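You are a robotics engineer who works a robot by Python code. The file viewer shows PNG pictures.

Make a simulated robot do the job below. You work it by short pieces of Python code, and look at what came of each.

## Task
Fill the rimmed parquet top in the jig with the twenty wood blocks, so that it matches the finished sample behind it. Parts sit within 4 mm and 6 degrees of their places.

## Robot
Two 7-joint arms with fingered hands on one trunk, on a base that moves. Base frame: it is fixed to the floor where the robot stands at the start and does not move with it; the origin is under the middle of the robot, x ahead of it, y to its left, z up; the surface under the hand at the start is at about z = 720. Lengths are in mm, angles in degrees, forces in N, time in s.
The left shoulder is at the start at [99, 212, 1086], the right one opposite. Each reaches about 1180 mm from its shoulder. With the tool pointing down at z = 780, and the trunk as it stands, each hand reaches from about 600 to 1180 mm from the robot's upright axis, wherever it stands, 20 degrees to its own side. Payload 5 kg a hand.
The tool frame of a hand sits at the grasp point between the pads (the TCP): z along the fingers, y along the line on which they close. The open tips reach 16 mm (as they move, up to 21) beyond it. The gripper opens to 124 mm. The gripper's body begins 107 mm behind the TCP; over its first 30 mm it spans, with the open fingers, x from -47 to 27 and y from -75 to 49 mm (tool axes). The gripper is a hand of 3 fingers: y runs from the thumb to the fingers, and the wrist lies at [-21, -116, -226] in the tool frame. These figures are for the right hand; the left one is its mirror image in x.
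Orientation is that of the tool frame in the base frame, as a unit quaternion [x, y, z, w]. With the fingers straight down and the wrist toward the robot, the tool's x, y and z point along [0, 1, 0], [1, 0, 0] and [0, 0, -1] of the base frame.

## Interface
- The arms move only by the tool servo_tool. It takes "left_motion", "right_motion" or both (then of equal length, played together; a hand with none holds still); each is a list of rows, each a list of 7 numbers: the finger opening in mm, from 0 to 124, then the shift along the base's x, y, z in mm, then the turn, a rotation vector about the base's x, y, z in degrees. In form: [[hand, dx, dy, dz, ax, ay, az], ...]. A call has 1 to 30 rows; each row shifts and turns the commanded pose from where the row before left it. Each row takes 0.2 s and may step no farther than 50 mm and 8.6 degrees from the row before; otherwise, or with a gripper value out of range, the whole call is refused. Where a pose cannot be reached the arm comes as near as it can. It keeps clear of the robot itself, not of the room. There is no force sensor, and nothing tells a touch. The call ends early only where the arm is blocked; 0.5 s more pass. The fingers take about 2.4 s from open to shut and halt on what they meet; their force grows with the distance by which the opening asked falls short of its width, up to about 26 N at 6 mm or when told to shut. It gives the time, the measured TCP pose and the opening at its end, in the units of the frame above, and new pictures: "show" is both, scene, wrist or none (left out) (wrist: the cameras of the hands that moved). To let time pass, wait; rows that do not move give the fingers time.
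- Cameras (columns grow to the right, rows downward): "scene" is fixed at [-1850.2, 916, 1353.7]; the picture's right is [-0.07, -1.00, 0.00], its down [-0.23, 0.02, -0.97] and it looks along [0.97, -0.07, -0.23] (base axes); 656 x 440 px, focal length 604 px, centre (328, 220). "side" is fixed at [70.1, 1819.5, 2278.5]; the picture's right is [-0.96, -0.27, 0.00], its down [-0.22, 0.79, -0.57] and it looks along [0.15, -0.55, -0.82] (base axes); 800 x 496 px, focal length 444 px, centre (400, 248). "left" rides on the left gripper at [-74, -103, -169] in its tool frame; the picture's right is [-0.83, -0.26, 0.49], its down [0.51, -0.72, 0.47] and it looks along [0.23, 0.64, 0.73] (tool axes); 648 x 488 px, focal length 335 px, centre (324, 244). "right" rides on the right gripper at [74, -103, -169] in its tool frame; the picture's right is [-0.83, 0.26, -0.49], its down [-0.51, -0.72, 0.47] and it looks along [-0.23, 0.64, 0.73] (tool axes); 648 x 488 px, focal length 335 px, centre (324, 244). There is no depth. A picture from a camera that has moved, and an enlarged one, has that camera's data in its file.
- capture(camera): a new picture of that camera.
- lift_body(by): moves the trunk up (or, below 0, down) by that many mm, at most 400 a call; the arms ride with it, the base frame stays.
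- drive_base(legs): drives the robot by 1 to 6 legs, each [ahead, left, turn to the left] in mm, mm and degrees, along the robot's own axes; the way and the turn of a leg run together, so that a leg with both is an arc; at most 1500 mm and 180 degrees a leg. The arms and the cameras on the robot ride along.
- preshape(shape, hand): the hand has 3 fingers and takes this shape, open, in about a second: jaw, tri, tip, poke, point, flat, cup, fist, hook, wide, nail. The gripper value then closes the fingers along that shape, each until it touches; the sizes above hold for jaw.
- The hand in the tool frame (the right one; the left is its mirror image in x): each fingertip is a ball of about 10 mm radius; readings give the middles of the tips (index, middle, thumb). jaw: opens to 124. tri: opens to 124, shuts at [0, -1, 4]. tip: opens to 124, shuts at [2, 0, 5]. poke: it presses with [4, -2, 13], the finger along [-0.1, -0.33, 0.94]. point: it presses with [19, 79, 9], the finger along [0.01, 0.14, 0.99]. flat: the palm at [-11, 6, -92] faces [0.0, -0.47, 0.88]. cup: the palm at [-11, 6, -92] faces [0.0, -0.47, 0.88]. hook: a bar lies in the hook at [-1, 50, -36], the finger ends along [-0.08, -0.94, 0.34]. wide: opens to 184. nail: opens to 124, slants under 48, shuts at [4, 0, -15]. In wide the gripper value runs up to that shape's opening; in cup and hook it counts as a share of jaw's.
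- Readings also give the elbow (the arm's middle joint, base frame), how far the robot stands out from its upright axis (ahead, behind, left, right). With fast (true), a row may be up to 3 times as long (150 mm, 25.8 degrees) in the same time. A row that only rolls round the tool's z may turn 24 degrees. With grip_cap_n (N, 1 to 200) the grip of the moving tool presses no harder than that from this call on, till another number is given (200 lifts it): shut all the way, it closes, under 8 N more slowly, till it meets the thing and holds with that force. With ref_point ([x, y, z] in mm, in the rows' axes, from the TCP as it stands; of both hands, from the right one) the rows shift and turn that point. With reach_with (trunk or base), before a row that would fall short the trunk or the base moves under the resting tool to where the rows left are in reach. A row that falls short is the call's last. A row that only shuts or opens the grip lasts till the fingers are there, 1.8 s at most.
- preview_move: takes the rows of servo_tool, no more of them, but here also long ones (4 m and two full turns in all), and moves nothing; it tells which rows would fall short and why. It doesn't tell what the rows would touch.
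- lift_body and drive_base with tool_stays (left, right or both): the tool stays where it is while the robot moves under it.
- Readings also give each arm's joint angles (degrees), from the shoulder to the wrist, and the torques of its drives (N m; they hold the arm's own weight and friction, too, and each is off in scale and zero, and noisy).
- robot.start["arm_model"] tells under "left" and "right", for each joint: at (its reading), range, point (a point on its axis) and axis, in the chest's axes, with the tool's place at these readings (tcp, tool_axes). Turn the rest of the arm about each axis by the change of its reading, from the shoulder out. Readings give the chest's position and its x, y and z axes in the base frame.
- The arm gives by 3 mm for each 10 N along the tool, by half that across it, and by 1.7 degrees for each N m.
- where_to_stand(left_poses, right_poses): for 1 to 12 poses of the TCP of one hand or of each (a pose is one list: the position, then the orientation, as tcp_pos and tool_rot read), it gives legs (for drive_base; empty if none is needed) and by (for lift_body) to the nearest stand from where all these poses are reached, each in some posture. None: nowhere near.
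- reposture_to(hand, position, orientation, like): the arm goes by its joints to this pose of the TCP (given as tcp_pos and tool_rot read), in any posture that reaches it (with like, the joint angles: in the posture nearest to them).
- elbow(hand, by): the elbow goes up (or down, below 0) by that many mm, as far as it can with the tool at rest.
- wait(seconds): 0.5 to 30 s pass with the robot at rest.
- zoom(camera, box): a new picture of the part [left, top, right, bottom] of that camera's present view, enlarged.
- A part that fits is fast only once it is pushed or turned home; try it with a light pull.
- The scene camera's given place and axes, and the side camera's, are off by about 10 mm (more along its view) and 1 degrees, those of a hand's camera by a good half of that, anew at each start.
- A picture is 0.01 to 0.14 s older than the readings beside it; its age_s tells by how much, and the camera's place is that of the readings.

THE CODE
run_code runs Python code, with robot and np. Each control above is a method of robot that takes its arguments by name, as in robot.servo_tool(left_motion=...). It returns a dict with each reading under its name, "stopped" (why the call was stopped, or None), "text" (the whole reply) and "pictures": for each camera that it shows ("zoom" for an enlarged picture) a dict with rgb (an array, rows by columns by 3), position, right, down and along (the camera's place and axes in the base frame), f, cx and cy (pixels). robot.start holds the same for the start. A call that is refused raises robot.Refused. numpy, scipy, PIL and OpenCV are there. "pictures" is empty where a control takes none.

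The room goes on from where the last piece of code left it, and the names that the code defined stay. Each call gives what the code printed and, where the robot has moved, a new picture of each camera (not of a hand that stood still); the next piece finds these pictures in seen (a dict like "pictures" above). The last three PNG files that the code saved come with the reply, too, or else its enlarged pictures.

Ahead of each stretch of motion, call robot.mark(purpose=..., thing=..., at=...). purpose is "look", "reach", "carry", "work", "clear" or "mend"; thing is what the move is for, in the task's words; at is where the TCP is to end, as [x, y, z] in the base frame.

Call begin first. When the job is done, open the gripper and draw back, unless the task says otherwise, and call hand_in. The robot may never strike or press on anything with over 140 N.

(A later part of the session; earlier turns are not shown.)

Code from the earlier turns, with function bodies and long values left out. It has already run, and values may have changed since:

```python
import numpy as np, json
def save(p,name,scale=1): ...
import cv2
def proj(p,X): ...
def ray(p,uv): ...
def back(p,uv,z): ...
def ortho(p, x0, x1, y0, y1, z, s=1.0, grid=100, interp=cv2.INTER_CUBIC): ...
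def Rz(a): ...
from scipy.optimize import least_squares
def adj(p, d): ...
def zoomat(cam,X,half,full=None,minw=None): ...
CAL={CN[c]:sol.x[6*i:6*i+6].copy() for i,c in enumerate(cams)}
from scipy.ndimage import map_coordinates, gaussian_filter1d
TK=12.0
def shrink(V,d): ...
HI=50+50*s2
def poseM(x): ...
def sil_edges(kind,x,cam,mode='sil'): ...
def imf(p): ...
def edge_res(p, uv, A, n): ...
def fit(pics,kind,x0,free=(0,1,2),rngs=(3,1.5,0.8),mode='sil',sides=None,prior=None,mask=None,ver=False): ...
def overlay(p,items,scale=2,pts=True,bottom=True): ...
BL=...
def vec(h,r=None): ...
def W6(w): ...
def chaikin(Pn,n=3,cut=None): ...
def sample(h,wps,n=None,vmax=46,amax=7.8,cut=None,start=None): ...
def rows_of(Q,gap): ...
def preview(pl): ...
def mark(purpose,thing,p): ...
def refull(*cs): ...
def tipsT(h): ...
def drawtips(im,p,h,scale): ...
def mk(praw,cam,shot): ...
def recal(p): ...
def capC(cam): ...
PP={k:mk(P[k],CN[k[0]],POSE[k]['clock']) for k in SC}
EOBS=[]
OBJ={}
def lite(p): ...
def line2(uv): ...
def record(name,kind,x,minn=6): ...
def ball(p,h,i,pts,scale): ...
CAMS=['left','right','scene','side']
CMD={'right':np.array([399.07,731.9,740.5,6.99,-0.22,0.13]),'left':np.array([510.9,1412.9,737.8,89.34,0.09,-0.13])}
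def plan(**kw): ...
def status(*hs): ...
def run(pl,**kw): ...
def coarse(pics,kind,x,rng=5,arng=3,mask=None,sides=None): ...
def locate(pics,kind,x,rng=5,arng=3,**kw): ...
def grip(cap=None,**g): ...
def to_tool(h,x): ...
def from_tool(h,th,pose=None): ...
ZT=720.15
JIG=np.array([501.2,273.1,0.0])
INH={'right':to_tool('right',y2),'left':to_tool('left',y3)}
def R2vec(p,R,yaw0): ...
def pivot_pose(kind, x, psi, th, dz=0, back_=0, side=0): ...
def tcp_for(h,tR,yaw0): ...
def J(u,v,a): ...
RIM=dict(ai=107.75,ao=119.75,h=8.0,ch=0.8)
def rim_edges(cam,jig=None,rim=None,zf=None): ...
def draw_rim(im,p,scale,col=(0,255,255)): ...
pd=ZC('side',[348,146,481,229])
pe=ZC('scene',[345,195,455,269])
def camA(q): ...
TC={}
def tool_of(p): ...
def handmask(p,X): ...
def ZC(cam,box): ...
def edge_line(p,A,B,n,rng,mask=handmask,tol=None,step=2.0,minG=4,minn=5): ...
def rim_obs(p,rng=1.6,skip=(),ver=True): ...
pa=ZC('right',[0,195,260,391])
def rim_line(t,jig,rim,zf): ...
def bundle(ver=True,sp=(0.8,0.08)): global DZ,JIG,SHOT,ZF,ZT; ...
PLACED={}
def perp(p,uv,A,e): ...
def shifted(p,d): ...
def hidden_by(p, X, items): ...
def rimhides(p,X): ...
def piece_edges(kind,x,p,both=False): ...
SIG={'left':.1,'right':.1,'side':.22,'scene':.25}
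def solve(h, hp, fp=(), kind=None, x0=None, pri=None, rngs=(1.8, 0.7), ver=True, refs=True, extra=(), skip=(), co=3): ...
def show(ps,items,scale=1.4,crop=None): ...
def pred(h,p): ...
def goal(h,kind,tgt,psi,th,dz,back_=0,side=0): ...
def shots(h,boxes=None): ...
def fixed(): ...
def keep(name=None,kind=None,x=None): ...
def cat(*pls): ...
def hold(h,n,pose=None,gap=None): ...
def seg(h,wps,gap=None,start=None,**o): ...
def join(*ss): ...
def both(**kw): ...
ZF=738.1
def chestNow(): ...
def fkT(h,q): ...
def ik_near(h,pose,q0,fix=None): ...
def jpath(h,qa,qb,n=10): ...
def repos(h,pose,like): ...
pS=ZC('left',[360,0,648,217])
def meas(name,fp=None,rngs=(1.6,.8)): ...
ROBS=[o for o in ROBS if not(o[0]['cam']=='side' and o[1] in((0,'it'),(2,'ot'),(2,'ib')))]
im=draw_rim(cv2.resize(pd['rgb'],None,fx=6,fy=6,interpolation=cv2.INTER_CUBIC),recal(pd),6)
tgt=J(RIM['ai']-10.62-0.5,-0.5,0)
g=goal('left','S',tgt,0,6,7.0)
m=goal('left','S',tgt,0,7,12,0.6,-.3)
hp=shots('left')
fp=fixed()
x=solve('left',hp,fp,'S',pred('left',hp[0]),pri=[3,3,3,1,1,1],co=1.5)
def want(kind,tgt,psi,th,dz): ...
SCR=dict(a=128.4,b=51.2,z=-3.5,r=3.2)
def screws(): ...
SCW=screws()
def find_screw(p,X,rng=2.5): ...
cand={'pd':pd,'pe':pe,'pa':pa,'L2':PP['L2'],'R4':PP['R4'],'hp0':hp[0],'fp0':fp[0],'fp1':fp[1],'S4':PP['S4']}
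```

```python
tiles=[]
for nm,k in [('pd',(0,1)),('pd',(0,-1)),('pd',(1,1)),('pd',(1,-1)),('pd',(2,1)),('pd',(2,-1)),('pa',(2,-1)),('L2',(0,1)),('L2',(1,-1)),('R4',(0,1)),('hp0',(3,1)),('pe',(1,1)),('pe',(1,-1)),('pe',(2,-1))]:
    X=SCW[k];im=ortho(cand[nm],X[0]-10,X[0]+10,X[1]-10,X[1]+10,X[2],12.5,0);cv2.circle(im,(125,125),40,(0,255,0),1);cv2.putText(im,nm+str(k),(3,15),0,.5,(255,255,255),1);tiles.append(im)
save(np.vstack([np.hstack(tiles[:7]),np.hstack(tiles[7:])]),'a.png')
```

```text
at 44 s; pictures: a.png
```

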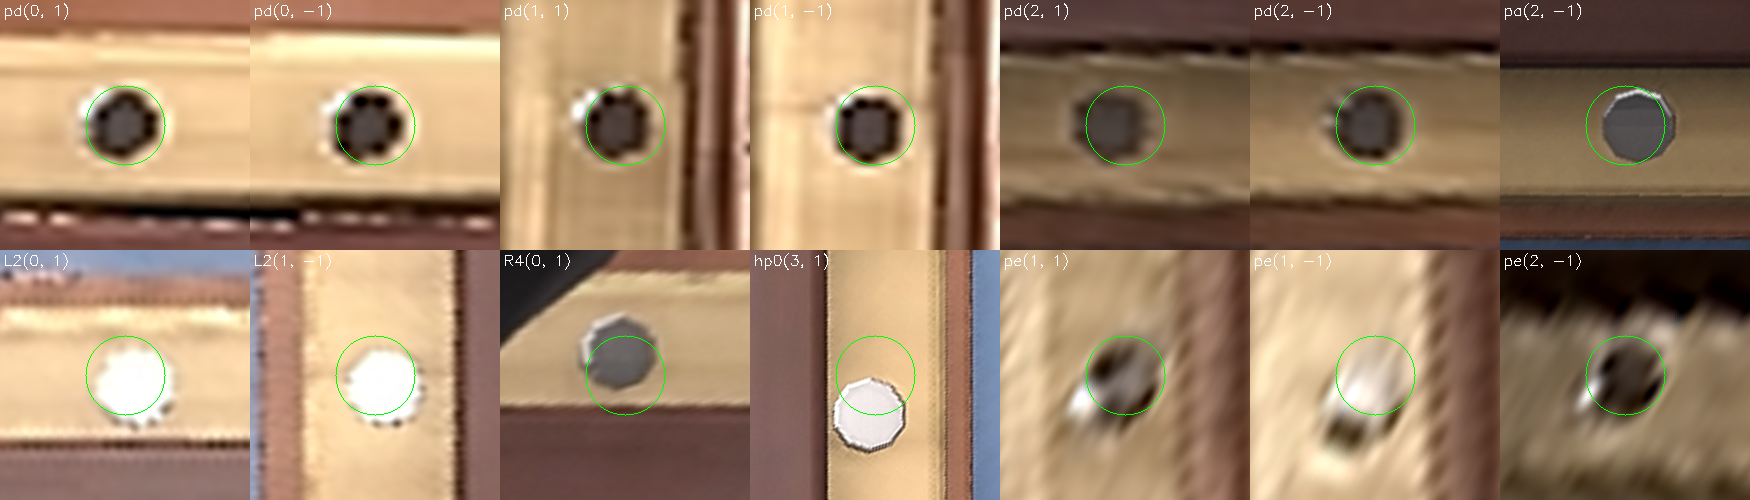

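```python
def find_screw(p,X,rng=4.5):
    I=imf(p);H,W=I.shape[:2];c=proj(p,X)
    if (X-p['position'])@p['along']<30: return None
    cc=proj(p,X+np.array([[7,0,0],[-7,0,0],[0,7,0],[0,-7,0]]))
    if cc.min()<1 or cc[:,0].max()>W-1 or cc[:,1].max()>H-1: return None
    if any(handmask(p,X+[a,b,0]) for a,b in((0,0),(4,0),(-4,0),(0,4),(0,-4))): return None
    q=X+(p['position']-X)*(ZF+RIM['h']-X[2])/(p['position'][2]-X[2])
    if np.abs(q[:2]-JIG[:2]).max()<RIM['ao']+2.5: return None
    s=10;hw=rng+4.5;im=ortho(dict(p,rgb=I),X[0]-hw,X[0]+hw,X[1]-hw,X[1]+hw,X[2],s,0,cv2.INTER_LINEAR)
    f=(im[...,0]+im[...,1]-2*im[...,2])/(im.sum(-1)+60);f=cv2.GaussianBlur(f,(0,0),1.0)
    yy,xx=np.mgrid[-40:41,-40:41];rr=np.hypot(xx,yy)/s
    M0=cv2.matchTemplate(f.astype(np.float32),np.clip((rr-3.05)*2,-1,1).astype(np.float32),cv2.TM_CCOEFF_NORMED);i0,j0=np.unravel_index(M0.argmax(),M0.shape)
    if M0.max()<.55: return None
    g=cv2.GaussianBlur(im,(0,0),1.2);gy,gx=np.gradient(g,axis=(0,1));th=np.linspace(0,2*np.pi,48,endpoint=False);best=(-1,)
    for i in range(i0-8,i0+9):
        for j in range(j0-8,j0+9):
            if not(0<=i<M0.shape[0] and 0<=j<M0.shape[1]): continue
            r_=np.round(i+40+29.5*np.sin(th)).astype(int);c_=np.round(j+40+29.5*np.cos(th)).astype(int)
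            v=np.sqrt(np.linalg.norm(gy[r_,c_]*np.sin(th)[:,None]+gx[r_,c_]*np.cos(th)[:,None],axis=1)).mean()
            if v>best[0]: best=(v,i,j)
    _,i,j=best;Y=np.array([X[0]+hw-(i+40.5)/s,X[1]+hw-(j+40.5)/s,X[2]]);return proj(p,Y),Y-X,M0.max()
tiles=[]
for nm,p in cand.items():
    if p['cam']=='scene': continue
    for k,X in SCW.items():
        o=find_screw(p,X,4.5 if p['cam'] in TC else 2)
        if o:
            print(nm,k,o[1][:2].round(2),round(float(o[2]),2));Y=X+o[1]
            im=ortho(p,Y[0]-6,Y[0]+6,Y[1]-6,Y[1]+6,Y[2],15,0);cv2.circle(im,(90,90),45,(0,255,0),1);cv2.putText(im,nm+str(k),(3,15),0,.5,(255,255,255),1);tiles.append(im)
while len(tiles)%9: tiles.append(tiles[0]*0)
save(np.vstack([np.hstack(tiles[i:i+9]) for i in range(0,len(tiles),9)]),'a.png')
```

```text
pd (0, -1) [0.05 1.15] 0.81
pd (0, 1) [0.05 0.85] 0.83
pd (1, -1) [-0.15  1.05] 0.84
pd (1, 1) [0.15 1.15] 0.82
pd (2, -1) [-0.05  0.55] 0.83
pd (2, 1) [-0.25  1.25] 0.84
pa (2, -1) [-0.05 -1.05] 0.98
L2 (0, -1) [-0.85 -0.15] 0.98
L2 (0, 1) [-0.75 -0.85] 0.97
L2 (1, -1) [-0.95 -0.75] 0.98
L2 (3, 1) [-1.25 -0.05] 0.97
R4 (0, -1) [1.65 0.45] 0.92
R4 (1, -1) [1.25 0.45] 0.97
hp0 (3, 1) [-3.05  0.25] 0.97
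fp0 (0, 1) [0.15 0.85] 0.83
fp0 (1, -1) [-0.15  0.85] 0.84
fp0 (2, 1) [ 2.45 -0.85] 0.56
at 44 s; pictures: a.png
```

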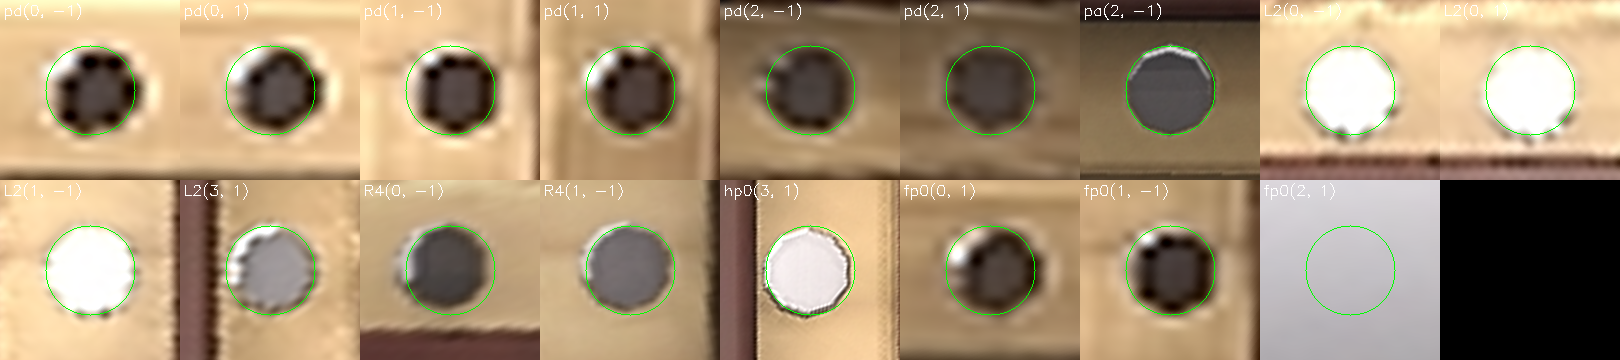

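```python
SOBS=[]
for nm in('pd','pa','L2','R4','hp0'):
    p=cand[nm]
    for k,X in SCW.items():
        o=find_screw(p,X,4.5 if p['cam'] in TC else 2)
        if o and o[2]>.75: SOBS.append((lite(p),k,o[0]))
for o in solve.O:
    if o[0]=='ref' and o[5][0]!=0 and o[2]['n']>15: ROBS.append((lite(o[1]),o[5],o[2]['uv']))
def local(ver=True):
    global SCW
    EO=[e for e in EOBS if '@' in e[1]];on=sorted({e[1] for e in EO})
    shots=sorted({e[0]['shot'] for e in EO+ROBS+SOBS if e[0]['shot']});c0=np.concatenate([CAL[c] for c in CAMS])
    x0=np.r_[c0,RIM['ai'],RIM['ao'],RIM['h'],RIM['ch'],SCR['a'],SCR['b'],SCR['z'],np.zeros(6*len(shots)),np.concatenate([OBJ[n][1][:3] for n in on])];io=31+6*len(shots)
    def f(x,lab=None):
        r=[];cache={}
        def cam(p):
            k=id(p['raw'])
            if k not in cache:
                i=CAMS.index(p['cam'])*6;d=x[i:i+6].copy()
                if p['shot']: j=31+6*shots.index(p['shot']);d+=x[j:j+6]
                cache[k]=adj(p['raw'],d)
            return cache[k]
        def add(v,n):
            v=np.atleast_1d(v);r.append(v)
            if lab is not None: lab.extend([n]*len(v))
        rim=dict(zip(('ai','ao','h','ch'),x[24:28]))
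        for p,t,uv in ROBS:
            A,n=rim_line(t,JIG,rim,ZF);add(perp(cam(p),uv,A,np.array([-n[1],n[0],0]))/{'side':.25,'scene':.2}.get(p['cam'],.08),str(t)+p['cam'])
        for p,(k,s),uv in SOBS:
            w=Rz(np.radians(JIG[2]+90*k))@[x[28],s*x[29],0];X=np.array([JIG[0]+w[0],JIG[1]+w[1],ZF+x[30]]);q=cam(p)
            add((proj(q,X)-uv)*np.linalg.norm(X-q['position'])/q['f']/(.15 if p['shot'] else .25),'scr'+p['cam'])
        for p,n,a,nn,uv in EO:
            j=io+3*on.index(n);t,R=poseM(np.r_[x[j:j+3],ZF]);add(perp(cam(p),uv,t+R@a,R@np.array([-nn[1],nn[0],0]))/(.1 if p['shot'] else .2),n+p['cam'])
        add((x[:24]-c0)/np.array(([.9]*3+[.06]*3)*2+([2.5]*3+[.04]*3)*2),'prior')
        add(x[31:io]/np.tile([1.]*3+[.08]*3,len(shots)),'shot');add((x[27]-1.0)/.3,'prior')
        return np.concatenate(r)
    s=least_squares(f,x0,loss='soft_l1',f_scale=1.5);x=s.x;lab=[];r=f(x,lab);sd=np.sqrt(np.diag(np.linalg.inv(s.jac.T@s.jac)))
    for i,c in enumerate(CAMS): CAL[c]=x[6*i:6*i+6].copy();print(c,CAL[c],(x-x0)[6*i:6*i+6])
    RIM.update(zip(('ai','ao','h','ch'),x[24:28]));SCR.update(zip('abz',x[28:31]));SCW=screws()
    print(x[24:31],sd[24:31],[(l,round(float(a),1)) for l,a in zip(lab,r) if abs(a)>2.5]);print({n:x[io+3*j:io+3*j+3] for j,n in enumerate(on)})
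    print(x[31:io].reshape(-1,6))
local()
for p in list(cand.values())+hp+fp: recal(p)
a=draw_rim(cv2.resize(fp[1]['rgb'],None,fx=4,fy=4,interpolation=cv2.INTER_CUBIC),fp[1],4)
for k,X in SCW.items(): cv2.circle(a,tuple((proj(fp[1],X)*4).astype(int)),2,(255,0,0),-1)
save(a[650:1400,450:2250],'a.png')
a=draw_rim(cv2.resize(pd['rgb'],None,fx=4,fy=4,interpolation=cv2.INTER_CUBIC),pd,4);save(a[420:1540,880:2320],'b.png')
```

```text
left [ 0.78  1.77  3.26 -0.38  0.27 -0.52] [-0.47 -0.46  1.   -0.03  0.    0.  ]
right [ 4.17 -1.09  2.17  0.24  0.15 -0.13] [ 0.2   0.04  0.36 -0.01 -0.01  0.02]
scene [-2.93  0.62  0.37 -0.31  0.34  0.57] [-0.2   0.17  0.96  0.    0.01  0.01]
side [10.99  1.8   2.29  0.09 -0.07 -0.27] [ 0.2   0.    4.73  0.02 -0.   -0.  ]
[107.34 120.36   9.05   1.49 128.17  50.91  -4.06] [0.09 0.11 0.22 0.28 0.13 0.08 0.16] [('scrright', -2.9)]
{'S1@0': array([502.7 , 369.02,  90.11]), 'S1@1': array([502.72, 369.04,  90.15])}
[[-0.12  0.33  0.31 -0.03  0.01 -0.02]
 [-0.05  0.09  0.05 -0.06 -0.02 -0.02]
 [-0.39 -1.23  0.7   0.03  0.01  0.04]
 [ 0.3   1.39  0.38 -0.1  -0.02  0.01]
 [ 0.51 -0.14 -0.11  0.   -0.    0.  ]
 [-0.58 -0.71  0.43  0.03  0.02  0.02]
 [ 0.01 -0.18 -0.24  0.02 -0.03  0.01]]
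at 44 s; pictures: a.png, b.png
```

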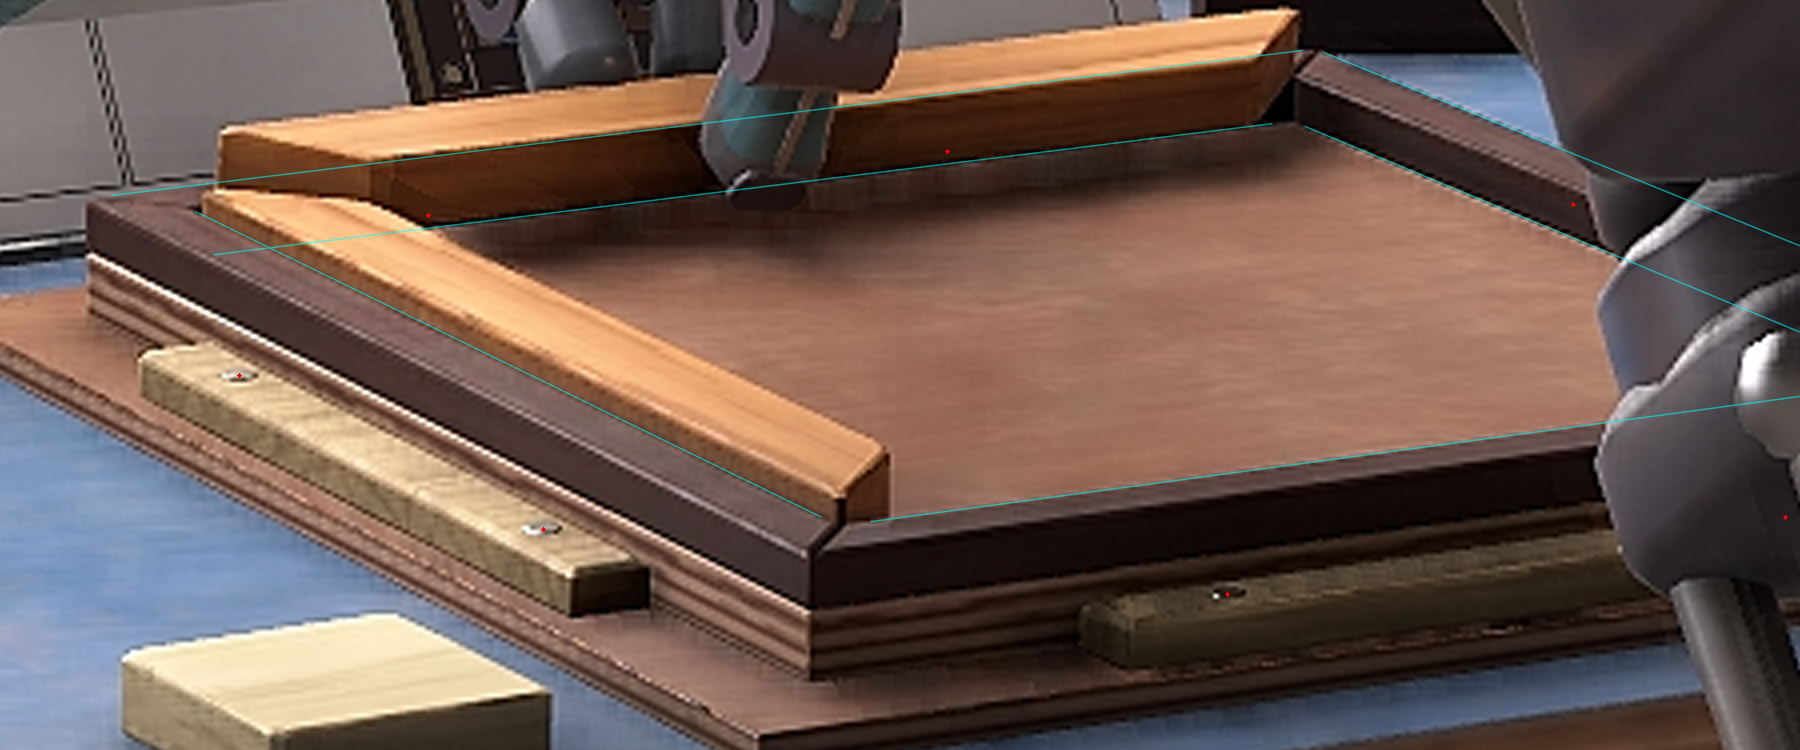

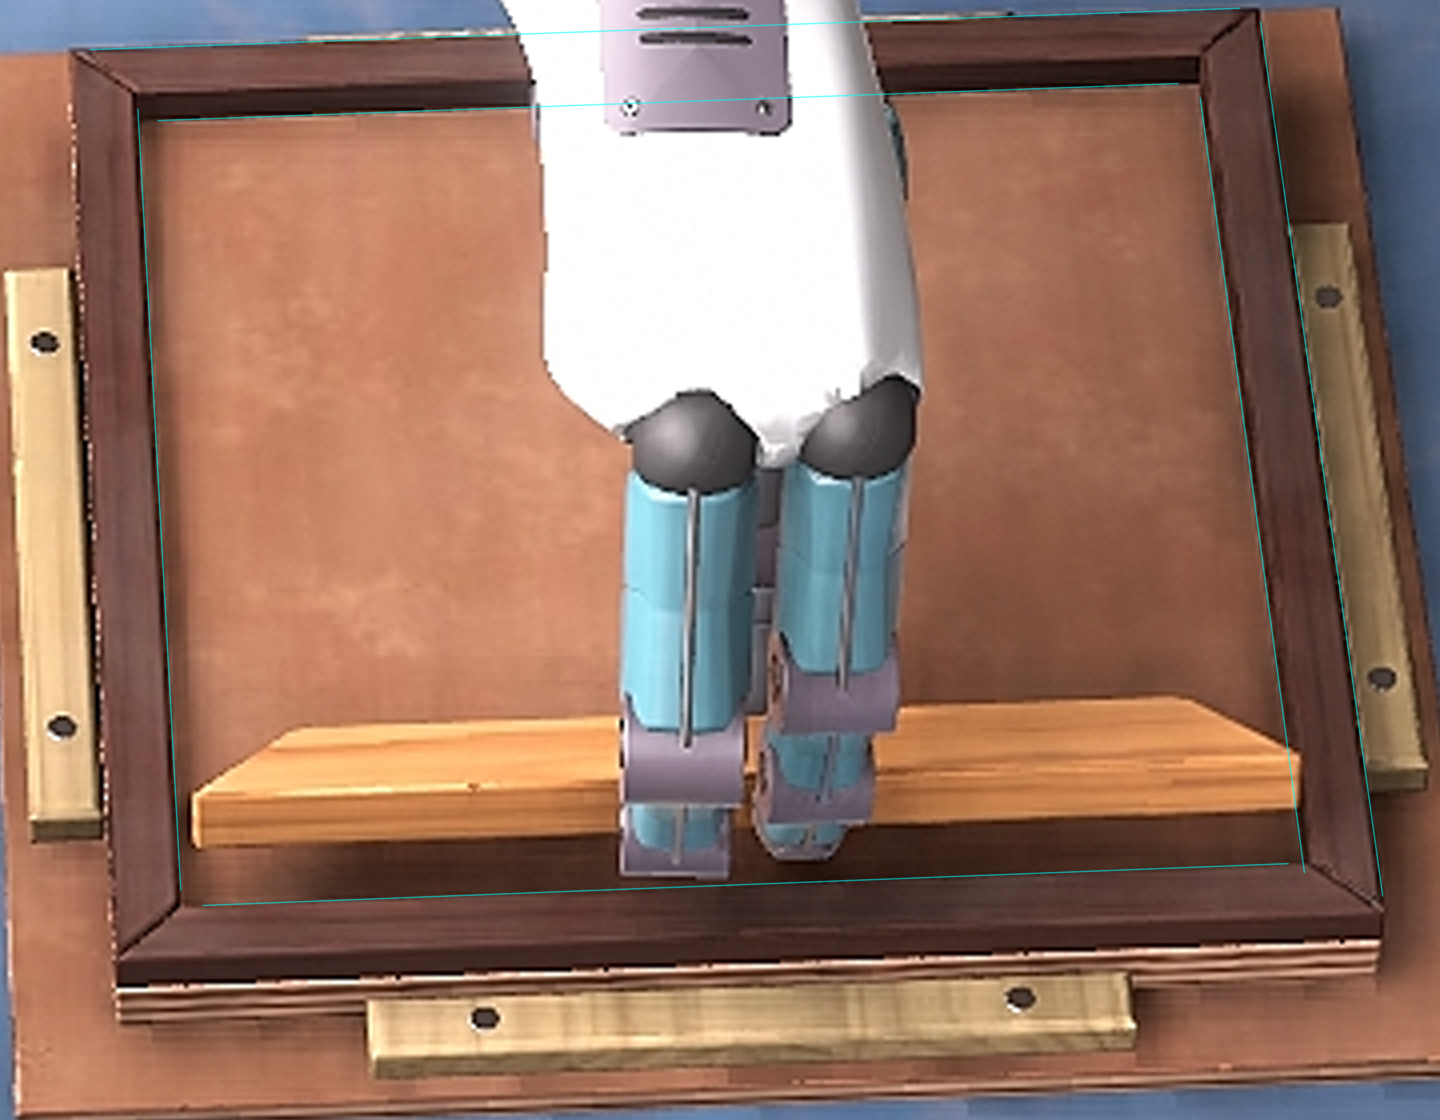

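```python
def edge_line(p,A,B,n,rng,mask=handmask,tol=None,step=2.0,minG=4,minn=5,pol=0):
    L=np.linalg.norm(B-A);k=max(3,int(L/step));e=(B-A)/L;s=np.linspace(0,1,k);C=A+s[:,None]*(B-A)
    I=imf(p);H,W=I.shape[:2];dep=(C-p['position'])@p['along'];c=proj(p,C)
    ok=(dep>30)&(c[:,0]>8)&(c[:,0]<W-8)&(c[:,1]>8)&(c[:,1]<H-8)
    if mask and ok.any(): ok[ok]=[not mask(p,X) for X in C[ok]]
    if ok.sum()<minn: return None
    C=C[ok];s=s[ok]
    # search square to the line of sight
    vw=C.mean(0)-p['position'];m=np.cross(vw,e);m/=np.linalg.norm(m);n=m*np.sign(m@n if abs(m@n)>1e-3 else 1)
    ts=np.arange(-rng-0.8,rng+0.81,0.1)
    X=C[:,None,None]+ts[None,:,None,None]*n+np.array([-.7,0,.7])[None,None,:,None]*e;uv=proj(p,X)-.5
    pr=np.stack([map_coordinates(I[...,c],[uv[...,1],uv[...,0]],order=1,mode='nearest').mean(2) for c in range(3)],-1)
    D=gaussian_filter1d(pr,1.2,axis=1,order=1);G=np.linalg.norm(D,axis=-1)*10
    if pol: G=G*(D.sum(-1)*pol>0)
    Gs=np.sqrt(G);sc=(s-s.mean())*L;best=(-1,);tol=np.radians(1.0) if tol is None else tol;half=max(np.abs(sc).max(),1)
    t0=np.arange(-rng,rng+.01,.1)
    for a in np.arange(-tol*half,tol*half+.01,.1)/half:
        T=t0[:,None]+a*sc[None];S=Gs[np.arange(len(C))[None],np.clip(np.round((T-ts[0])/.1).astype(int),0,len(ts)-1)].sum(1)*(1-0.15*(t0/rng)**2)
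        j=S.argmax()
        if S[j]>best[0]: best=(S[j],t0[j],a)
    T=best[1]+best[2]*sc;w=0.4 if p['cam'] in TC else 0.6;tt=[];ss=[];gg=[]
    for j in range(len(C)):
        g=G[j];pk=np.where((g[1:-1]>=g[:-2])&(g[1:-1]>g[2:]))[0]+1;pk=pk[np.abs(ts[pk]-T[j])<=w]
        if len(pk)==0: continue
        i=pk[np.argmax(g[pk])]
        if g[i]<minG: continue
        tt.append(ts[i]+0.05*(g[i-1]-g[i+1])/(g[i-1]-2*g[i]+g[i+1]-1e-9));ss.append(s[j]);gg.append(g[i])
    if len(tt)<max(minn,0.3*len(C)): return None
    tt=np.array(tt);ss=np.array(ss);wt=np.ones(len(tt))
    for _ in range(4):
        cf=np.polyfit(ss,tt,1,w=wt);rs=tt-np.polyval(cf,ss);wt=1/np.sqrt(1+(rs/(0.1 if p['cam'] in TC else .25))**2)
    s2_=np.percentile(ss,[12,88]);X2=A+s2_[:,None]*(B-A)+np.polyval(cf,s2_)[:,None]*n
    return dict(uv=proj(p,X2),n=len(tt),frac=len(tt)/len(C),off=np.polyval(cf,s2_),g=float(np.median(gg)),all=proj(p,A+ss[:,None]*(B-A)+tt[:,None]*n))
OFF={'left':np.zeros(3),'right':np.zeros(3)}
def solve(h,hp,fp=(),kind=None,x0=None,pri=None,rngs=(1.5,0.6),ver=True,refs=True,extra=(),skip=(),co=3,inhand=True):
    x=None if x0 is None else np.array(x0,float);pri=np.array([3,3,3,1,1.5,1.5] if pri is None else pri,float)
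    d0=np.zeros(6);SO=[]
    if hp:
        Ac=camA(hp[0]['raw']);d0[:3]=0.65*Ac.T@(CMD[h][:3]+OFF[h]-tool_of(hp[0])[0]) if np.linalg.norm(CMD[h][:3]-tool_of(hp[0])[0])<5 else 0
    d=d0.copy();sp=np.array([.7]*3+[.08]*3)
    for p0 in (hp if refs else []):
        for k,X in SCW.items():
            o=find_screw(shifted(p0,d),X,3.5)
            if o and o[2]>.85: SO.append((p0,X,o[0],k))
    O=[]
    def fref(dd):
        r=[perp(adj(o[1]['raw'],CAL[o[1]['cam']]+dd),o[2]['uv'],o[3],o[4])/(.1 if o[0]=='ref' else .25) for o in O if o[0][:3]=='ref']
        for p0,X,uv,k in SO:
            q=adj(p0['raw'],CAL[h]+dd);r.append((proj(q,X)-uv)*np.linalg.norm(X-q['position'])/q['f']/.15)
        return r+[(dd-d0)/sp]
    def setd(dn):
        if x is not None and hp and inhand: x[[0,1,3]]+=Ac@(dn-setd.d)[:3]
        setd.d=dn.copy();return dn
    setd.d=np.zeros(6)
    d=setd(least_squares(lambda dd:np.concatenate(fref(dd)),d).x)
    for it,rg in enumerate(rngs):
        O=[];held=[] if x is None else [(kind,x)]
        for p0 in hp:
            p=shifted(p0,d);oth=held+list(PLACED.values())
            for A,B,n,t in (rim_edges(p) if refs else []):
                if t in skip: continue
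                o=edge_line(p,A,B,n,rg+.4*(it==0),mask=lambda p,X:handmask(p,X) or hidden_by(p,X+n*1.2,oth) or hidden_by(p,X-n*1.2,oth),tol=np.radians(.4),minn=6,pol=1 if t[1][0]=='o' else -1)
                if o and o['g']>12 and o['frac']>.6: O.append(('ref',p0,o,A,(B-A)/np.linalg.norm(B-A),t))
            for nm,(k,xp) in (list(PLACED.items()) if refs else [])+list(extra):
                t_,R_=poseM(xp);oth=held+[v for m,v in PLACED.items() if m!=nm]
                for a,b,n,i in sil_edges(k,xp,p):
                    if (nm,i) in skip or nm in skip: continue
                    A,B,nn=t_+R_@a,t_+R_@b,R_@n
                    o=edge_line(p,A,B,nn,rg,mask=lambda p,X:handmask(p,X) or hidden_by(p,X+nn*1.5,oth) or (xp[3]>730 and rimhides(p,X+nn*1.5)),tol=np.radians(1),minn=6)
                    if o and o['g']>20 and o['frac']>.7: O.append(('ref2',p0,o,A,(B-A)/np.linalg.norm(B-A),(nm,i)))
        if it==0 or x is None:
            d=setd(least_squares(lambda dd:np.concatenate(fref(dd)),d,loss='soft_l1',f_scale=1.5).x)
            if x is None: continue
            xi=x.copy();di=d.copy()
            if co and hp: x=coarse([shifted(p,d) for p in hp],kind,x,co,co*(.8 if kind=='S' else 1.5),handmask)
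        t_,R_=poseM(x);oth=list(PLACED.values())
        for p0 in list(hp)+list(fp):
            ish=p0['cam'] in TC;p=shifted(p0,d) if ish else p0
            for a,b,n,i in sil_edges(kind,x,p):
                if (p0['cam'],i) in skip: continue
                A,B,nn=t_+R_@a,t_+R_@b,R_@n;rr=(0.7 if it==0 else .5) if ish else rg+.2
                o=edge_line(p,A,B,nn,rr,mask=lambda p,X:handmask(p,X) or hidden_by(p,X+nn*1.0,oth) or rimhides(p,X),tol=np.radians(1.0 if kind=='S' else 2.5),minn=4,step=1.5)
                if o and o['g']>(8 if ish else 8) and o['frac']>(.6 if ish else .45): O.append(('pc',p0,o,a,(b-a)/np.linalg.norm(b-a),(p0['cam'],i)))
        def f(y):
            dd,xx=y[:6],y[6:];t_,R_=poseM(xx);r=fref(dd)
            for o in O:
                if o[0]=='pc':
                    p=adj(o[1]['raw'],CAL[o[1]['cam']]+(dd if o[1]['cam'] in TC else 0));r.append(perp(p,o[2]['uv'],t_+R_@o[3],R_@o[4])/SIG[o[1]['cam']])
            w=np.zeros(6)
            if hp and inhand: w[[0,1,3]]=Ac@(dd-di)[:3]
            r.append((xx-xi-w)/pri);return np.concatenate(r)
        s=least_squares(f,np.r_[d,x],loss='soft_l1',f_scale=1.2);d,x=s.x[:6],s.x[6:].copy();setd.d=d.copy()
    solve.O=O;solve.d=d;solve.SO=SO
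    if ver:
        if x is not None:
            sd=np.sqrt(np.diag(np.linalg.inv(s.jac.T@s.jac)));print('piece',x.round(2),'sd',sd[6:].round(2));t_,R_=poseM(x)
        out=[]
        for o in O:
            p=adj(o[1]['raw'],CAL[o[1]['cam']]+(d if o[1]['cam'] in TC else 0))
            rr=perp(p,o[2]['uv'],*((t_+R_@o[3],R_@o[4]) if o[0]=='pc' else (o[3],o[4])))
            out.append(f"{o[5][0]}.{o[5][1]}" + (f":{rr[0]:.1f}/{rr[1]:.1f}" if np.abs(rr).max()>.2 else ''))
        for p0,X,uv,k in SO: out.append('screw:%.1f'%np.linalg.norm(back(adj(p0['raw'],CAL[h]+d),uv,X[2])-X))
        print('  ',' '.join(out))
    if hp:
        p=adj(hp[0]['raw'],d);Rt=camA(p)@TC[h][1].T;solve.tool=(p['position']-Rt@TC[h][0],Rt);tv=R2vec(*solve.tool,CMD[h][3])
        if ver: print('   tcp-cmd',(tv-CMD[h]).round(2))
        if x is not None and inhand: t_,R_=poseM(x);INH[h]=(Rt.T@(t_-solve.tool[0]),Rt.T@R_)
    return x
def shots(h,boxes=None):
    B={'right':[[0,195,260,391],[330,355,506,488],[130,190,380,378]],'left':[[388,195,648,391],[142,355,318,488],[268,190,518,378]]}[h]
    return [ZC(h,b) for b in (boxes or B)]
PLACED['left strip']=('S',np.array([502.7,369.1,90.12,ZF,0,0]))
hp=shots('left');fp=fixed()
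x=solve('left',hp,fp,'S',[597.9,272.6,0,745.5,0,-6],pri=[3,3,3,2,2,2],co=3);print('off',x[:4]-want('S',tgt,0,6,7))
save(show([hp[2],hp[1]],[('S',x,(255,255,0))]),'a.png');save(show(fp,[('S',x,(255,255,0))]),'b.png')
```

```text
piece [596.79 272.44  -0.12 745.57   0.16  -8.98] sd [0.22 0.16 0.12 0.22 0.18 1.13]
   0.ot 3.ib 3.ot 1.ot2 left strip.0:-0.5/-0.3 left strip.2:0.2/0.3 0.ot 3.ib left.0 left.2 left.3 left.0 left.2 left.3 side.0:-0.0/0.3 side.2:0.5/0.3 scene.0:-0.2/-0.7 scene.2:-0.5/-0.1 scene.3 screw:0.2
   tcp-cmd [ 1.   -0.13 -1.98 -0.11  0.16  0.04]
off [-1.08 -0.2  -0.2   0.08]
at 44 s; pictures: a.png, b.png
```

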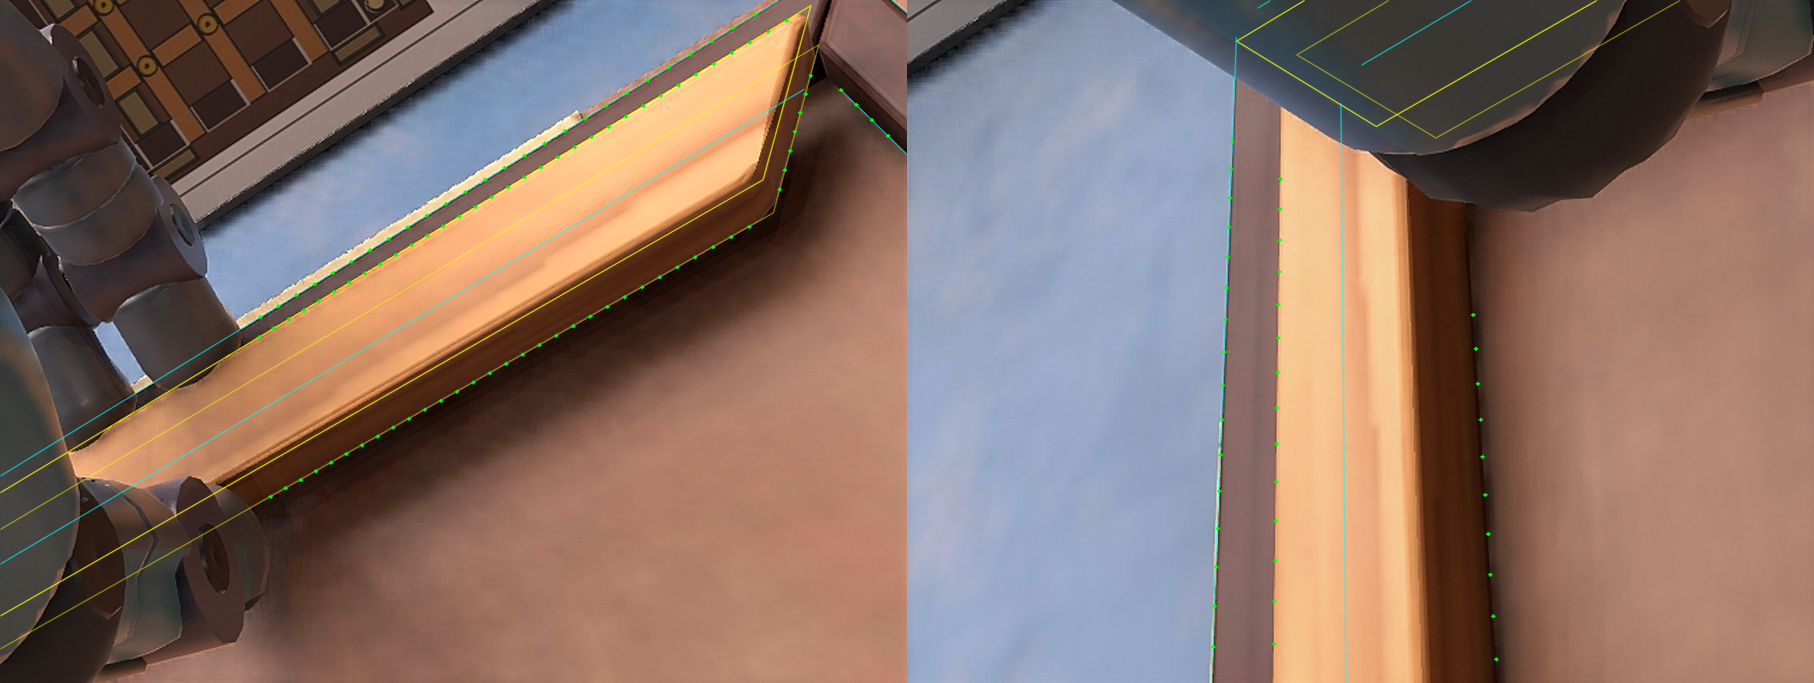

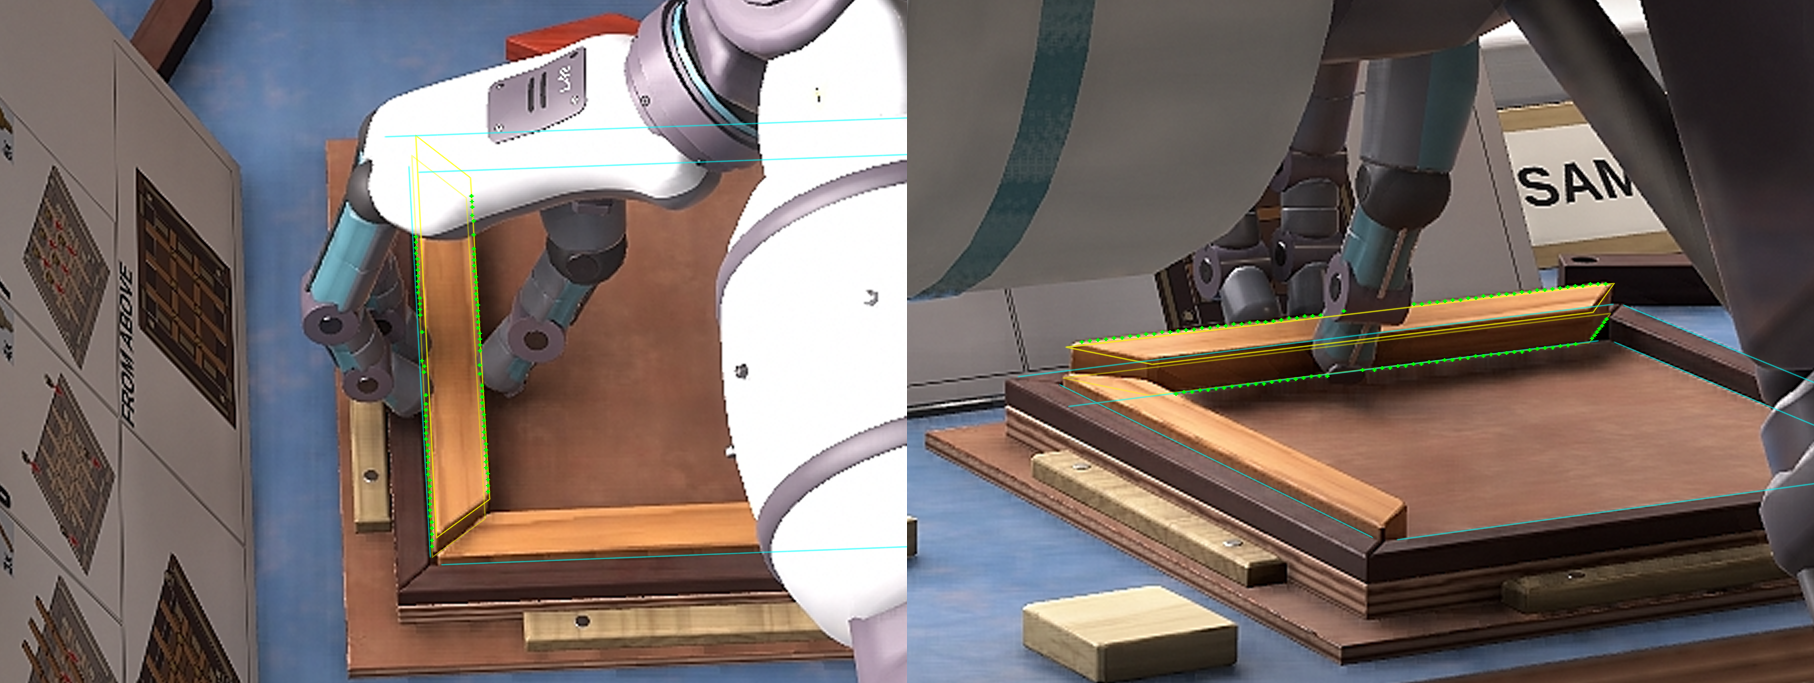

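```python
PLACED['left strip'][1][1]=369.4
OFF['left']=np.array([1.0,0,-2.0])
def release(h,d,gap):
    c=CMD[h];g=c+W6(d);s=[]
    if np.abs(W6(d)).max()>0: s=[seg(h,[g],n=1),hold(h,1,g)]
    r=run({h:join(*s,hold(h,2,g,gap))});return r
def landed(h,name,kind,tgt,sh=True,**kw):
    PLACED.pop(name,None);hp=shots(h);fp=fixed()
    x=solve(h,hp,fp,kind,[*tgt[:3],ZF,0,0],pri=[3,3,3,1.5,2,2],co=2.5,inhand=False,**kw)
    y=x
    if abs(x[3]-ZF)<1.0 and np.abs(x[4:]).max()<2.5:
        y=solve(h,hp,fp,kind,[*x[:3],ZF,0,0],pri=[3,3,3,.1,.1,.1],co=0,inhand=False,**kw)
    PLACED[name]=(kind,np.r_[y[:3],ZF,0,0] if y is not x else x);print('off target',(y[:3]-tgt[:3]).round(2))
    if sh: save(np.vstack([show([hp[2],hp[1]],[(kind,y,(255,255,0))],1.2),show(fp,[(kind,y,(255,255,0))],1.2)]),'a.png')
    return y
mark('clear','border strip',CMD['left'])
r=release('left',[0.5,0.2,0,0.15],28)
y=landed('left','back strip','S',J(HI+11,0,0))
```

```text
left [596.89 287.47 763.    -1.65   6.98   1.16] err [-0.24 -0.88 -0.39 -0.11  0.17 -0.02] gap 28.2 
    q [99.7, 1.4, -73.2, 89.4, 18.4, -96.0, 74.2] elbow [383. 735. 882.] tips [[-9.3, 23.2, 3.9], [14.9, 24.0, 4.1], [-0.3, -23.8, 3.3]]
piece [598.01 273.34   0.39 737.63   0.05   0.28] sd [0.16 0.14 0.12 0.17 0.14 0.66]
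   0.ot 3.ib 3.ot 1.ot2 left strip.0:-0.4/-0.2 left strip.2 0.ot 3.ib left.0 left.2 left.3 left.0 left.2 left.3 side.0:0.2/0.2 side.2:0.5/0.1 scene.0:-0.5/-0.3 scene.2:-0.2/-0.2 scene.3:0.2/-0.1 screw:0.0
   tcp-cmd [ 0.58 -0.25 -1.77 -0.24  0.19  0.05]
piece [598.06 273.31   0.36 737.49   0.     0.01] sd [0.12 0.12 0.1  0.09 0.08 0.1 ]
   0.ot 3.ib 3.ot 1.ot2 left strip.0:-0.4/-0.2 left strip.2 0.ot 3.ib left.0 left.2 left.3 left.0 left.2 left.3 side.0:0.2/0.4 side.2:0.4/0.1 scene.0:-0.5/-0.4 scene.2 scene.3:0.3/-0.1 screw:0.0
   tcp-cmd [ 0.56 -0.24 -1.76 -0.24  0.2   0.05]
off target [-1.13  0.17  0.29]
at 46 s; pictures: scene, left, side, a.png
```

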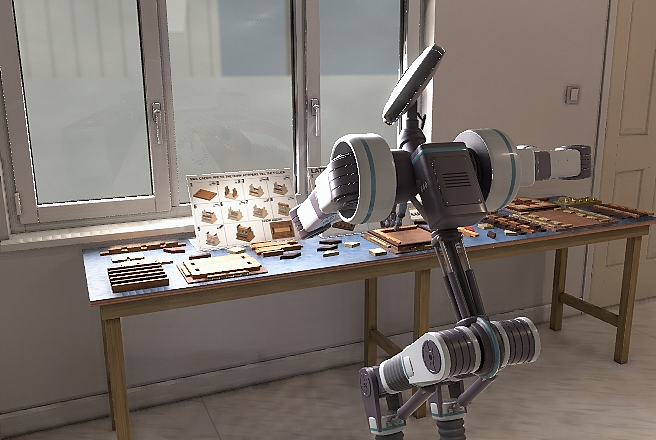

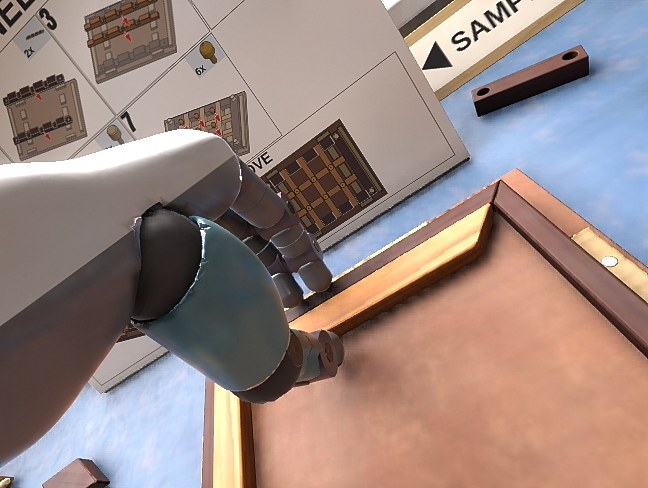

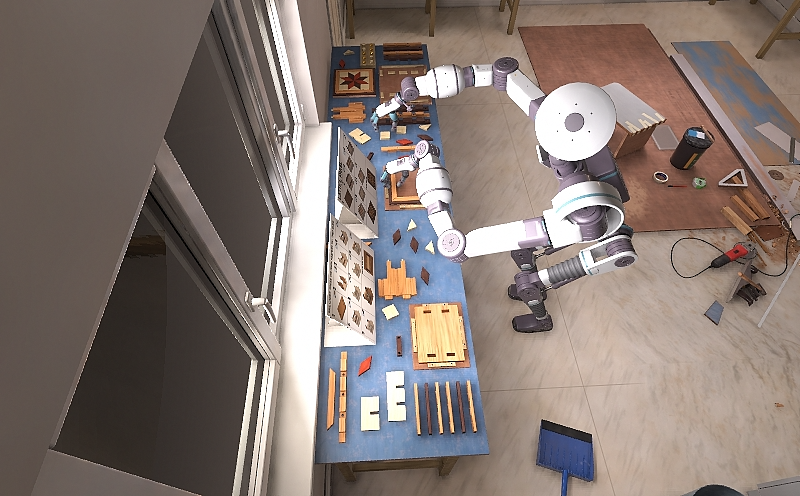

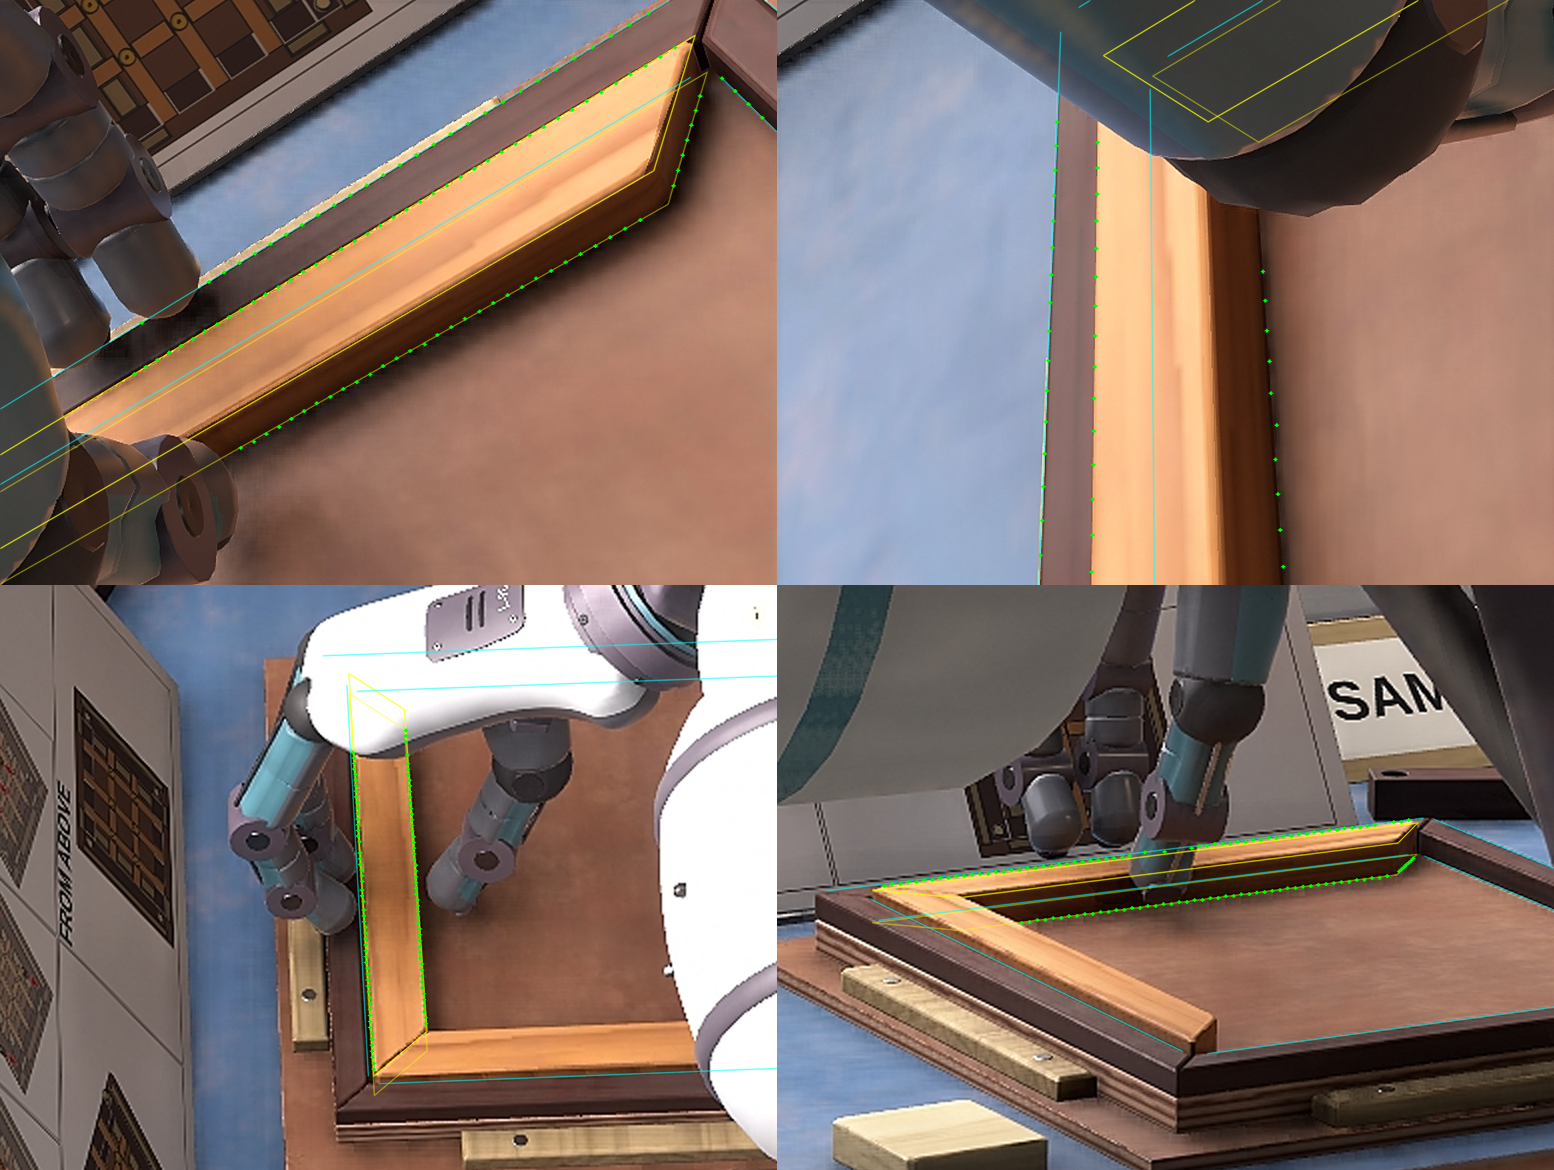

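```python
recal(pS)
def on_u(p,uv,u):
    r=ray(p,np.array(uv,float));return p['position']+r*(u-p['position'][0])/r[0]
print('sill bottom',[on_u(pS,np.array(a)/2,898.5).round(1) for a in((5,279),(1290,106))],'top',[on_u(pS,np.array(a)/2,898.5).round(1) for a in((5,212),(1200,6))])
print('wall foot',[back(pS,np.array(a)/2,ZT).round(1) for a in((86,289),(1290,141))])
print('bar front foot',[back(pS,np.array(a)/2,ZT).round(1) for a in((64,541),(1290,541))])
print('bar top',[back(pS,np.array(a)/2,ZT+20).round(1) for a in((122,494),(148,446),(315,493),(343,437),(476,489),(502,431),(565,486),(593,427),(769,480),(795,418),(877,479),(1121,472),(1138,404))])
print('notch',[back(pS,np.array(a)/2,ZT+10).round(1) for a in((540,486),(489,514),(567,513))])
p=zoomat('side',[880,1240,750],60);save(ortho(p,790,930,1150,1330,779,5,10),'b.png')
def look(h,name,half=None,rng=5,box=None,arng=4):
    k,x0=BL[name];refull(h);p=zoomat(h,[x0[0],x0[1],ZT+8],half or (115 if k=='S' else 48)) if box is None else ZC(h,box)
    q=shifted(p,np.r_[0.65*camA(p['raw']).T@(CMD[h][:3]+OFF[h]-tool_of(p)[0]),0,0,0])
    x=locate(q,k,[*x0[:3],ZT],rng=rng,arng=arng,mask=handmask,ver=True);print('   moved',(x-x0)[:3].round(2));BL[name]=(k,x)
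    look.im=overlay(q,[(k,x,(255,255,0))],1.2);return x
OFF['right']=np.array([-0.3,-0.3,0.0])
x=look('right','Q3');save(look.im,'a.png')
```

```text
sill bottom [array([ 898.5, 1451.4,  749.5]), array([ 898.5, 1103.5,  749.4])] top [array([ 898.5, 1438.7,  774.6]), array([ 898.5, 1122. ,  775.3])]
wall foot [array([ 928. , 1444.5,  719.6]), array([ 927.5, 1104. ,  719.6])]
bar front foot [array([ 802.8, 1388.3,  719.6]), array([ 803.7, 1080.8,  719.6])]
bar top [array([ 802.9, 1357.2,  739.6]), array([ 823. , 1357.7,  739.6]), array([ 801.7, 1291.7,  739.6]), array([ 823.2, 1292.2,  739.6]), array([ 802. , 1245.7,  739.6]), array([ 822.8, 1246.5,  739.6]), array([ 802.5, 1222.9,  739.6]), array([ 822.8, 1223. ,  739.6]), array([ 803.1, 1176.3,  739.6]), array([ 822.9, 1176.6,  739.6]), array([ 802.7, 1154.2,  739.6]), array([ 803.3, 1110.5,  739.6]), array([ 822.6, 1111.8,  739.6])]
notch [array([ 812.9, 1234.3,  729.6]), array([ 803.1, 1244.3,  729.6]), array([ 803.2, 1224. ,  729.6])]
Q [625.85 -85.49  -2.1  719.64   0.     0.  ] [(0, 20, 20, 0.03), (1, 20, 20, -0.05), (2, 12, 12, 0.04), (3, 12, 12, -0.13)]
   moved [1.15 1.97 0.53]
at 46 s; pictures: b.png, a.png
```

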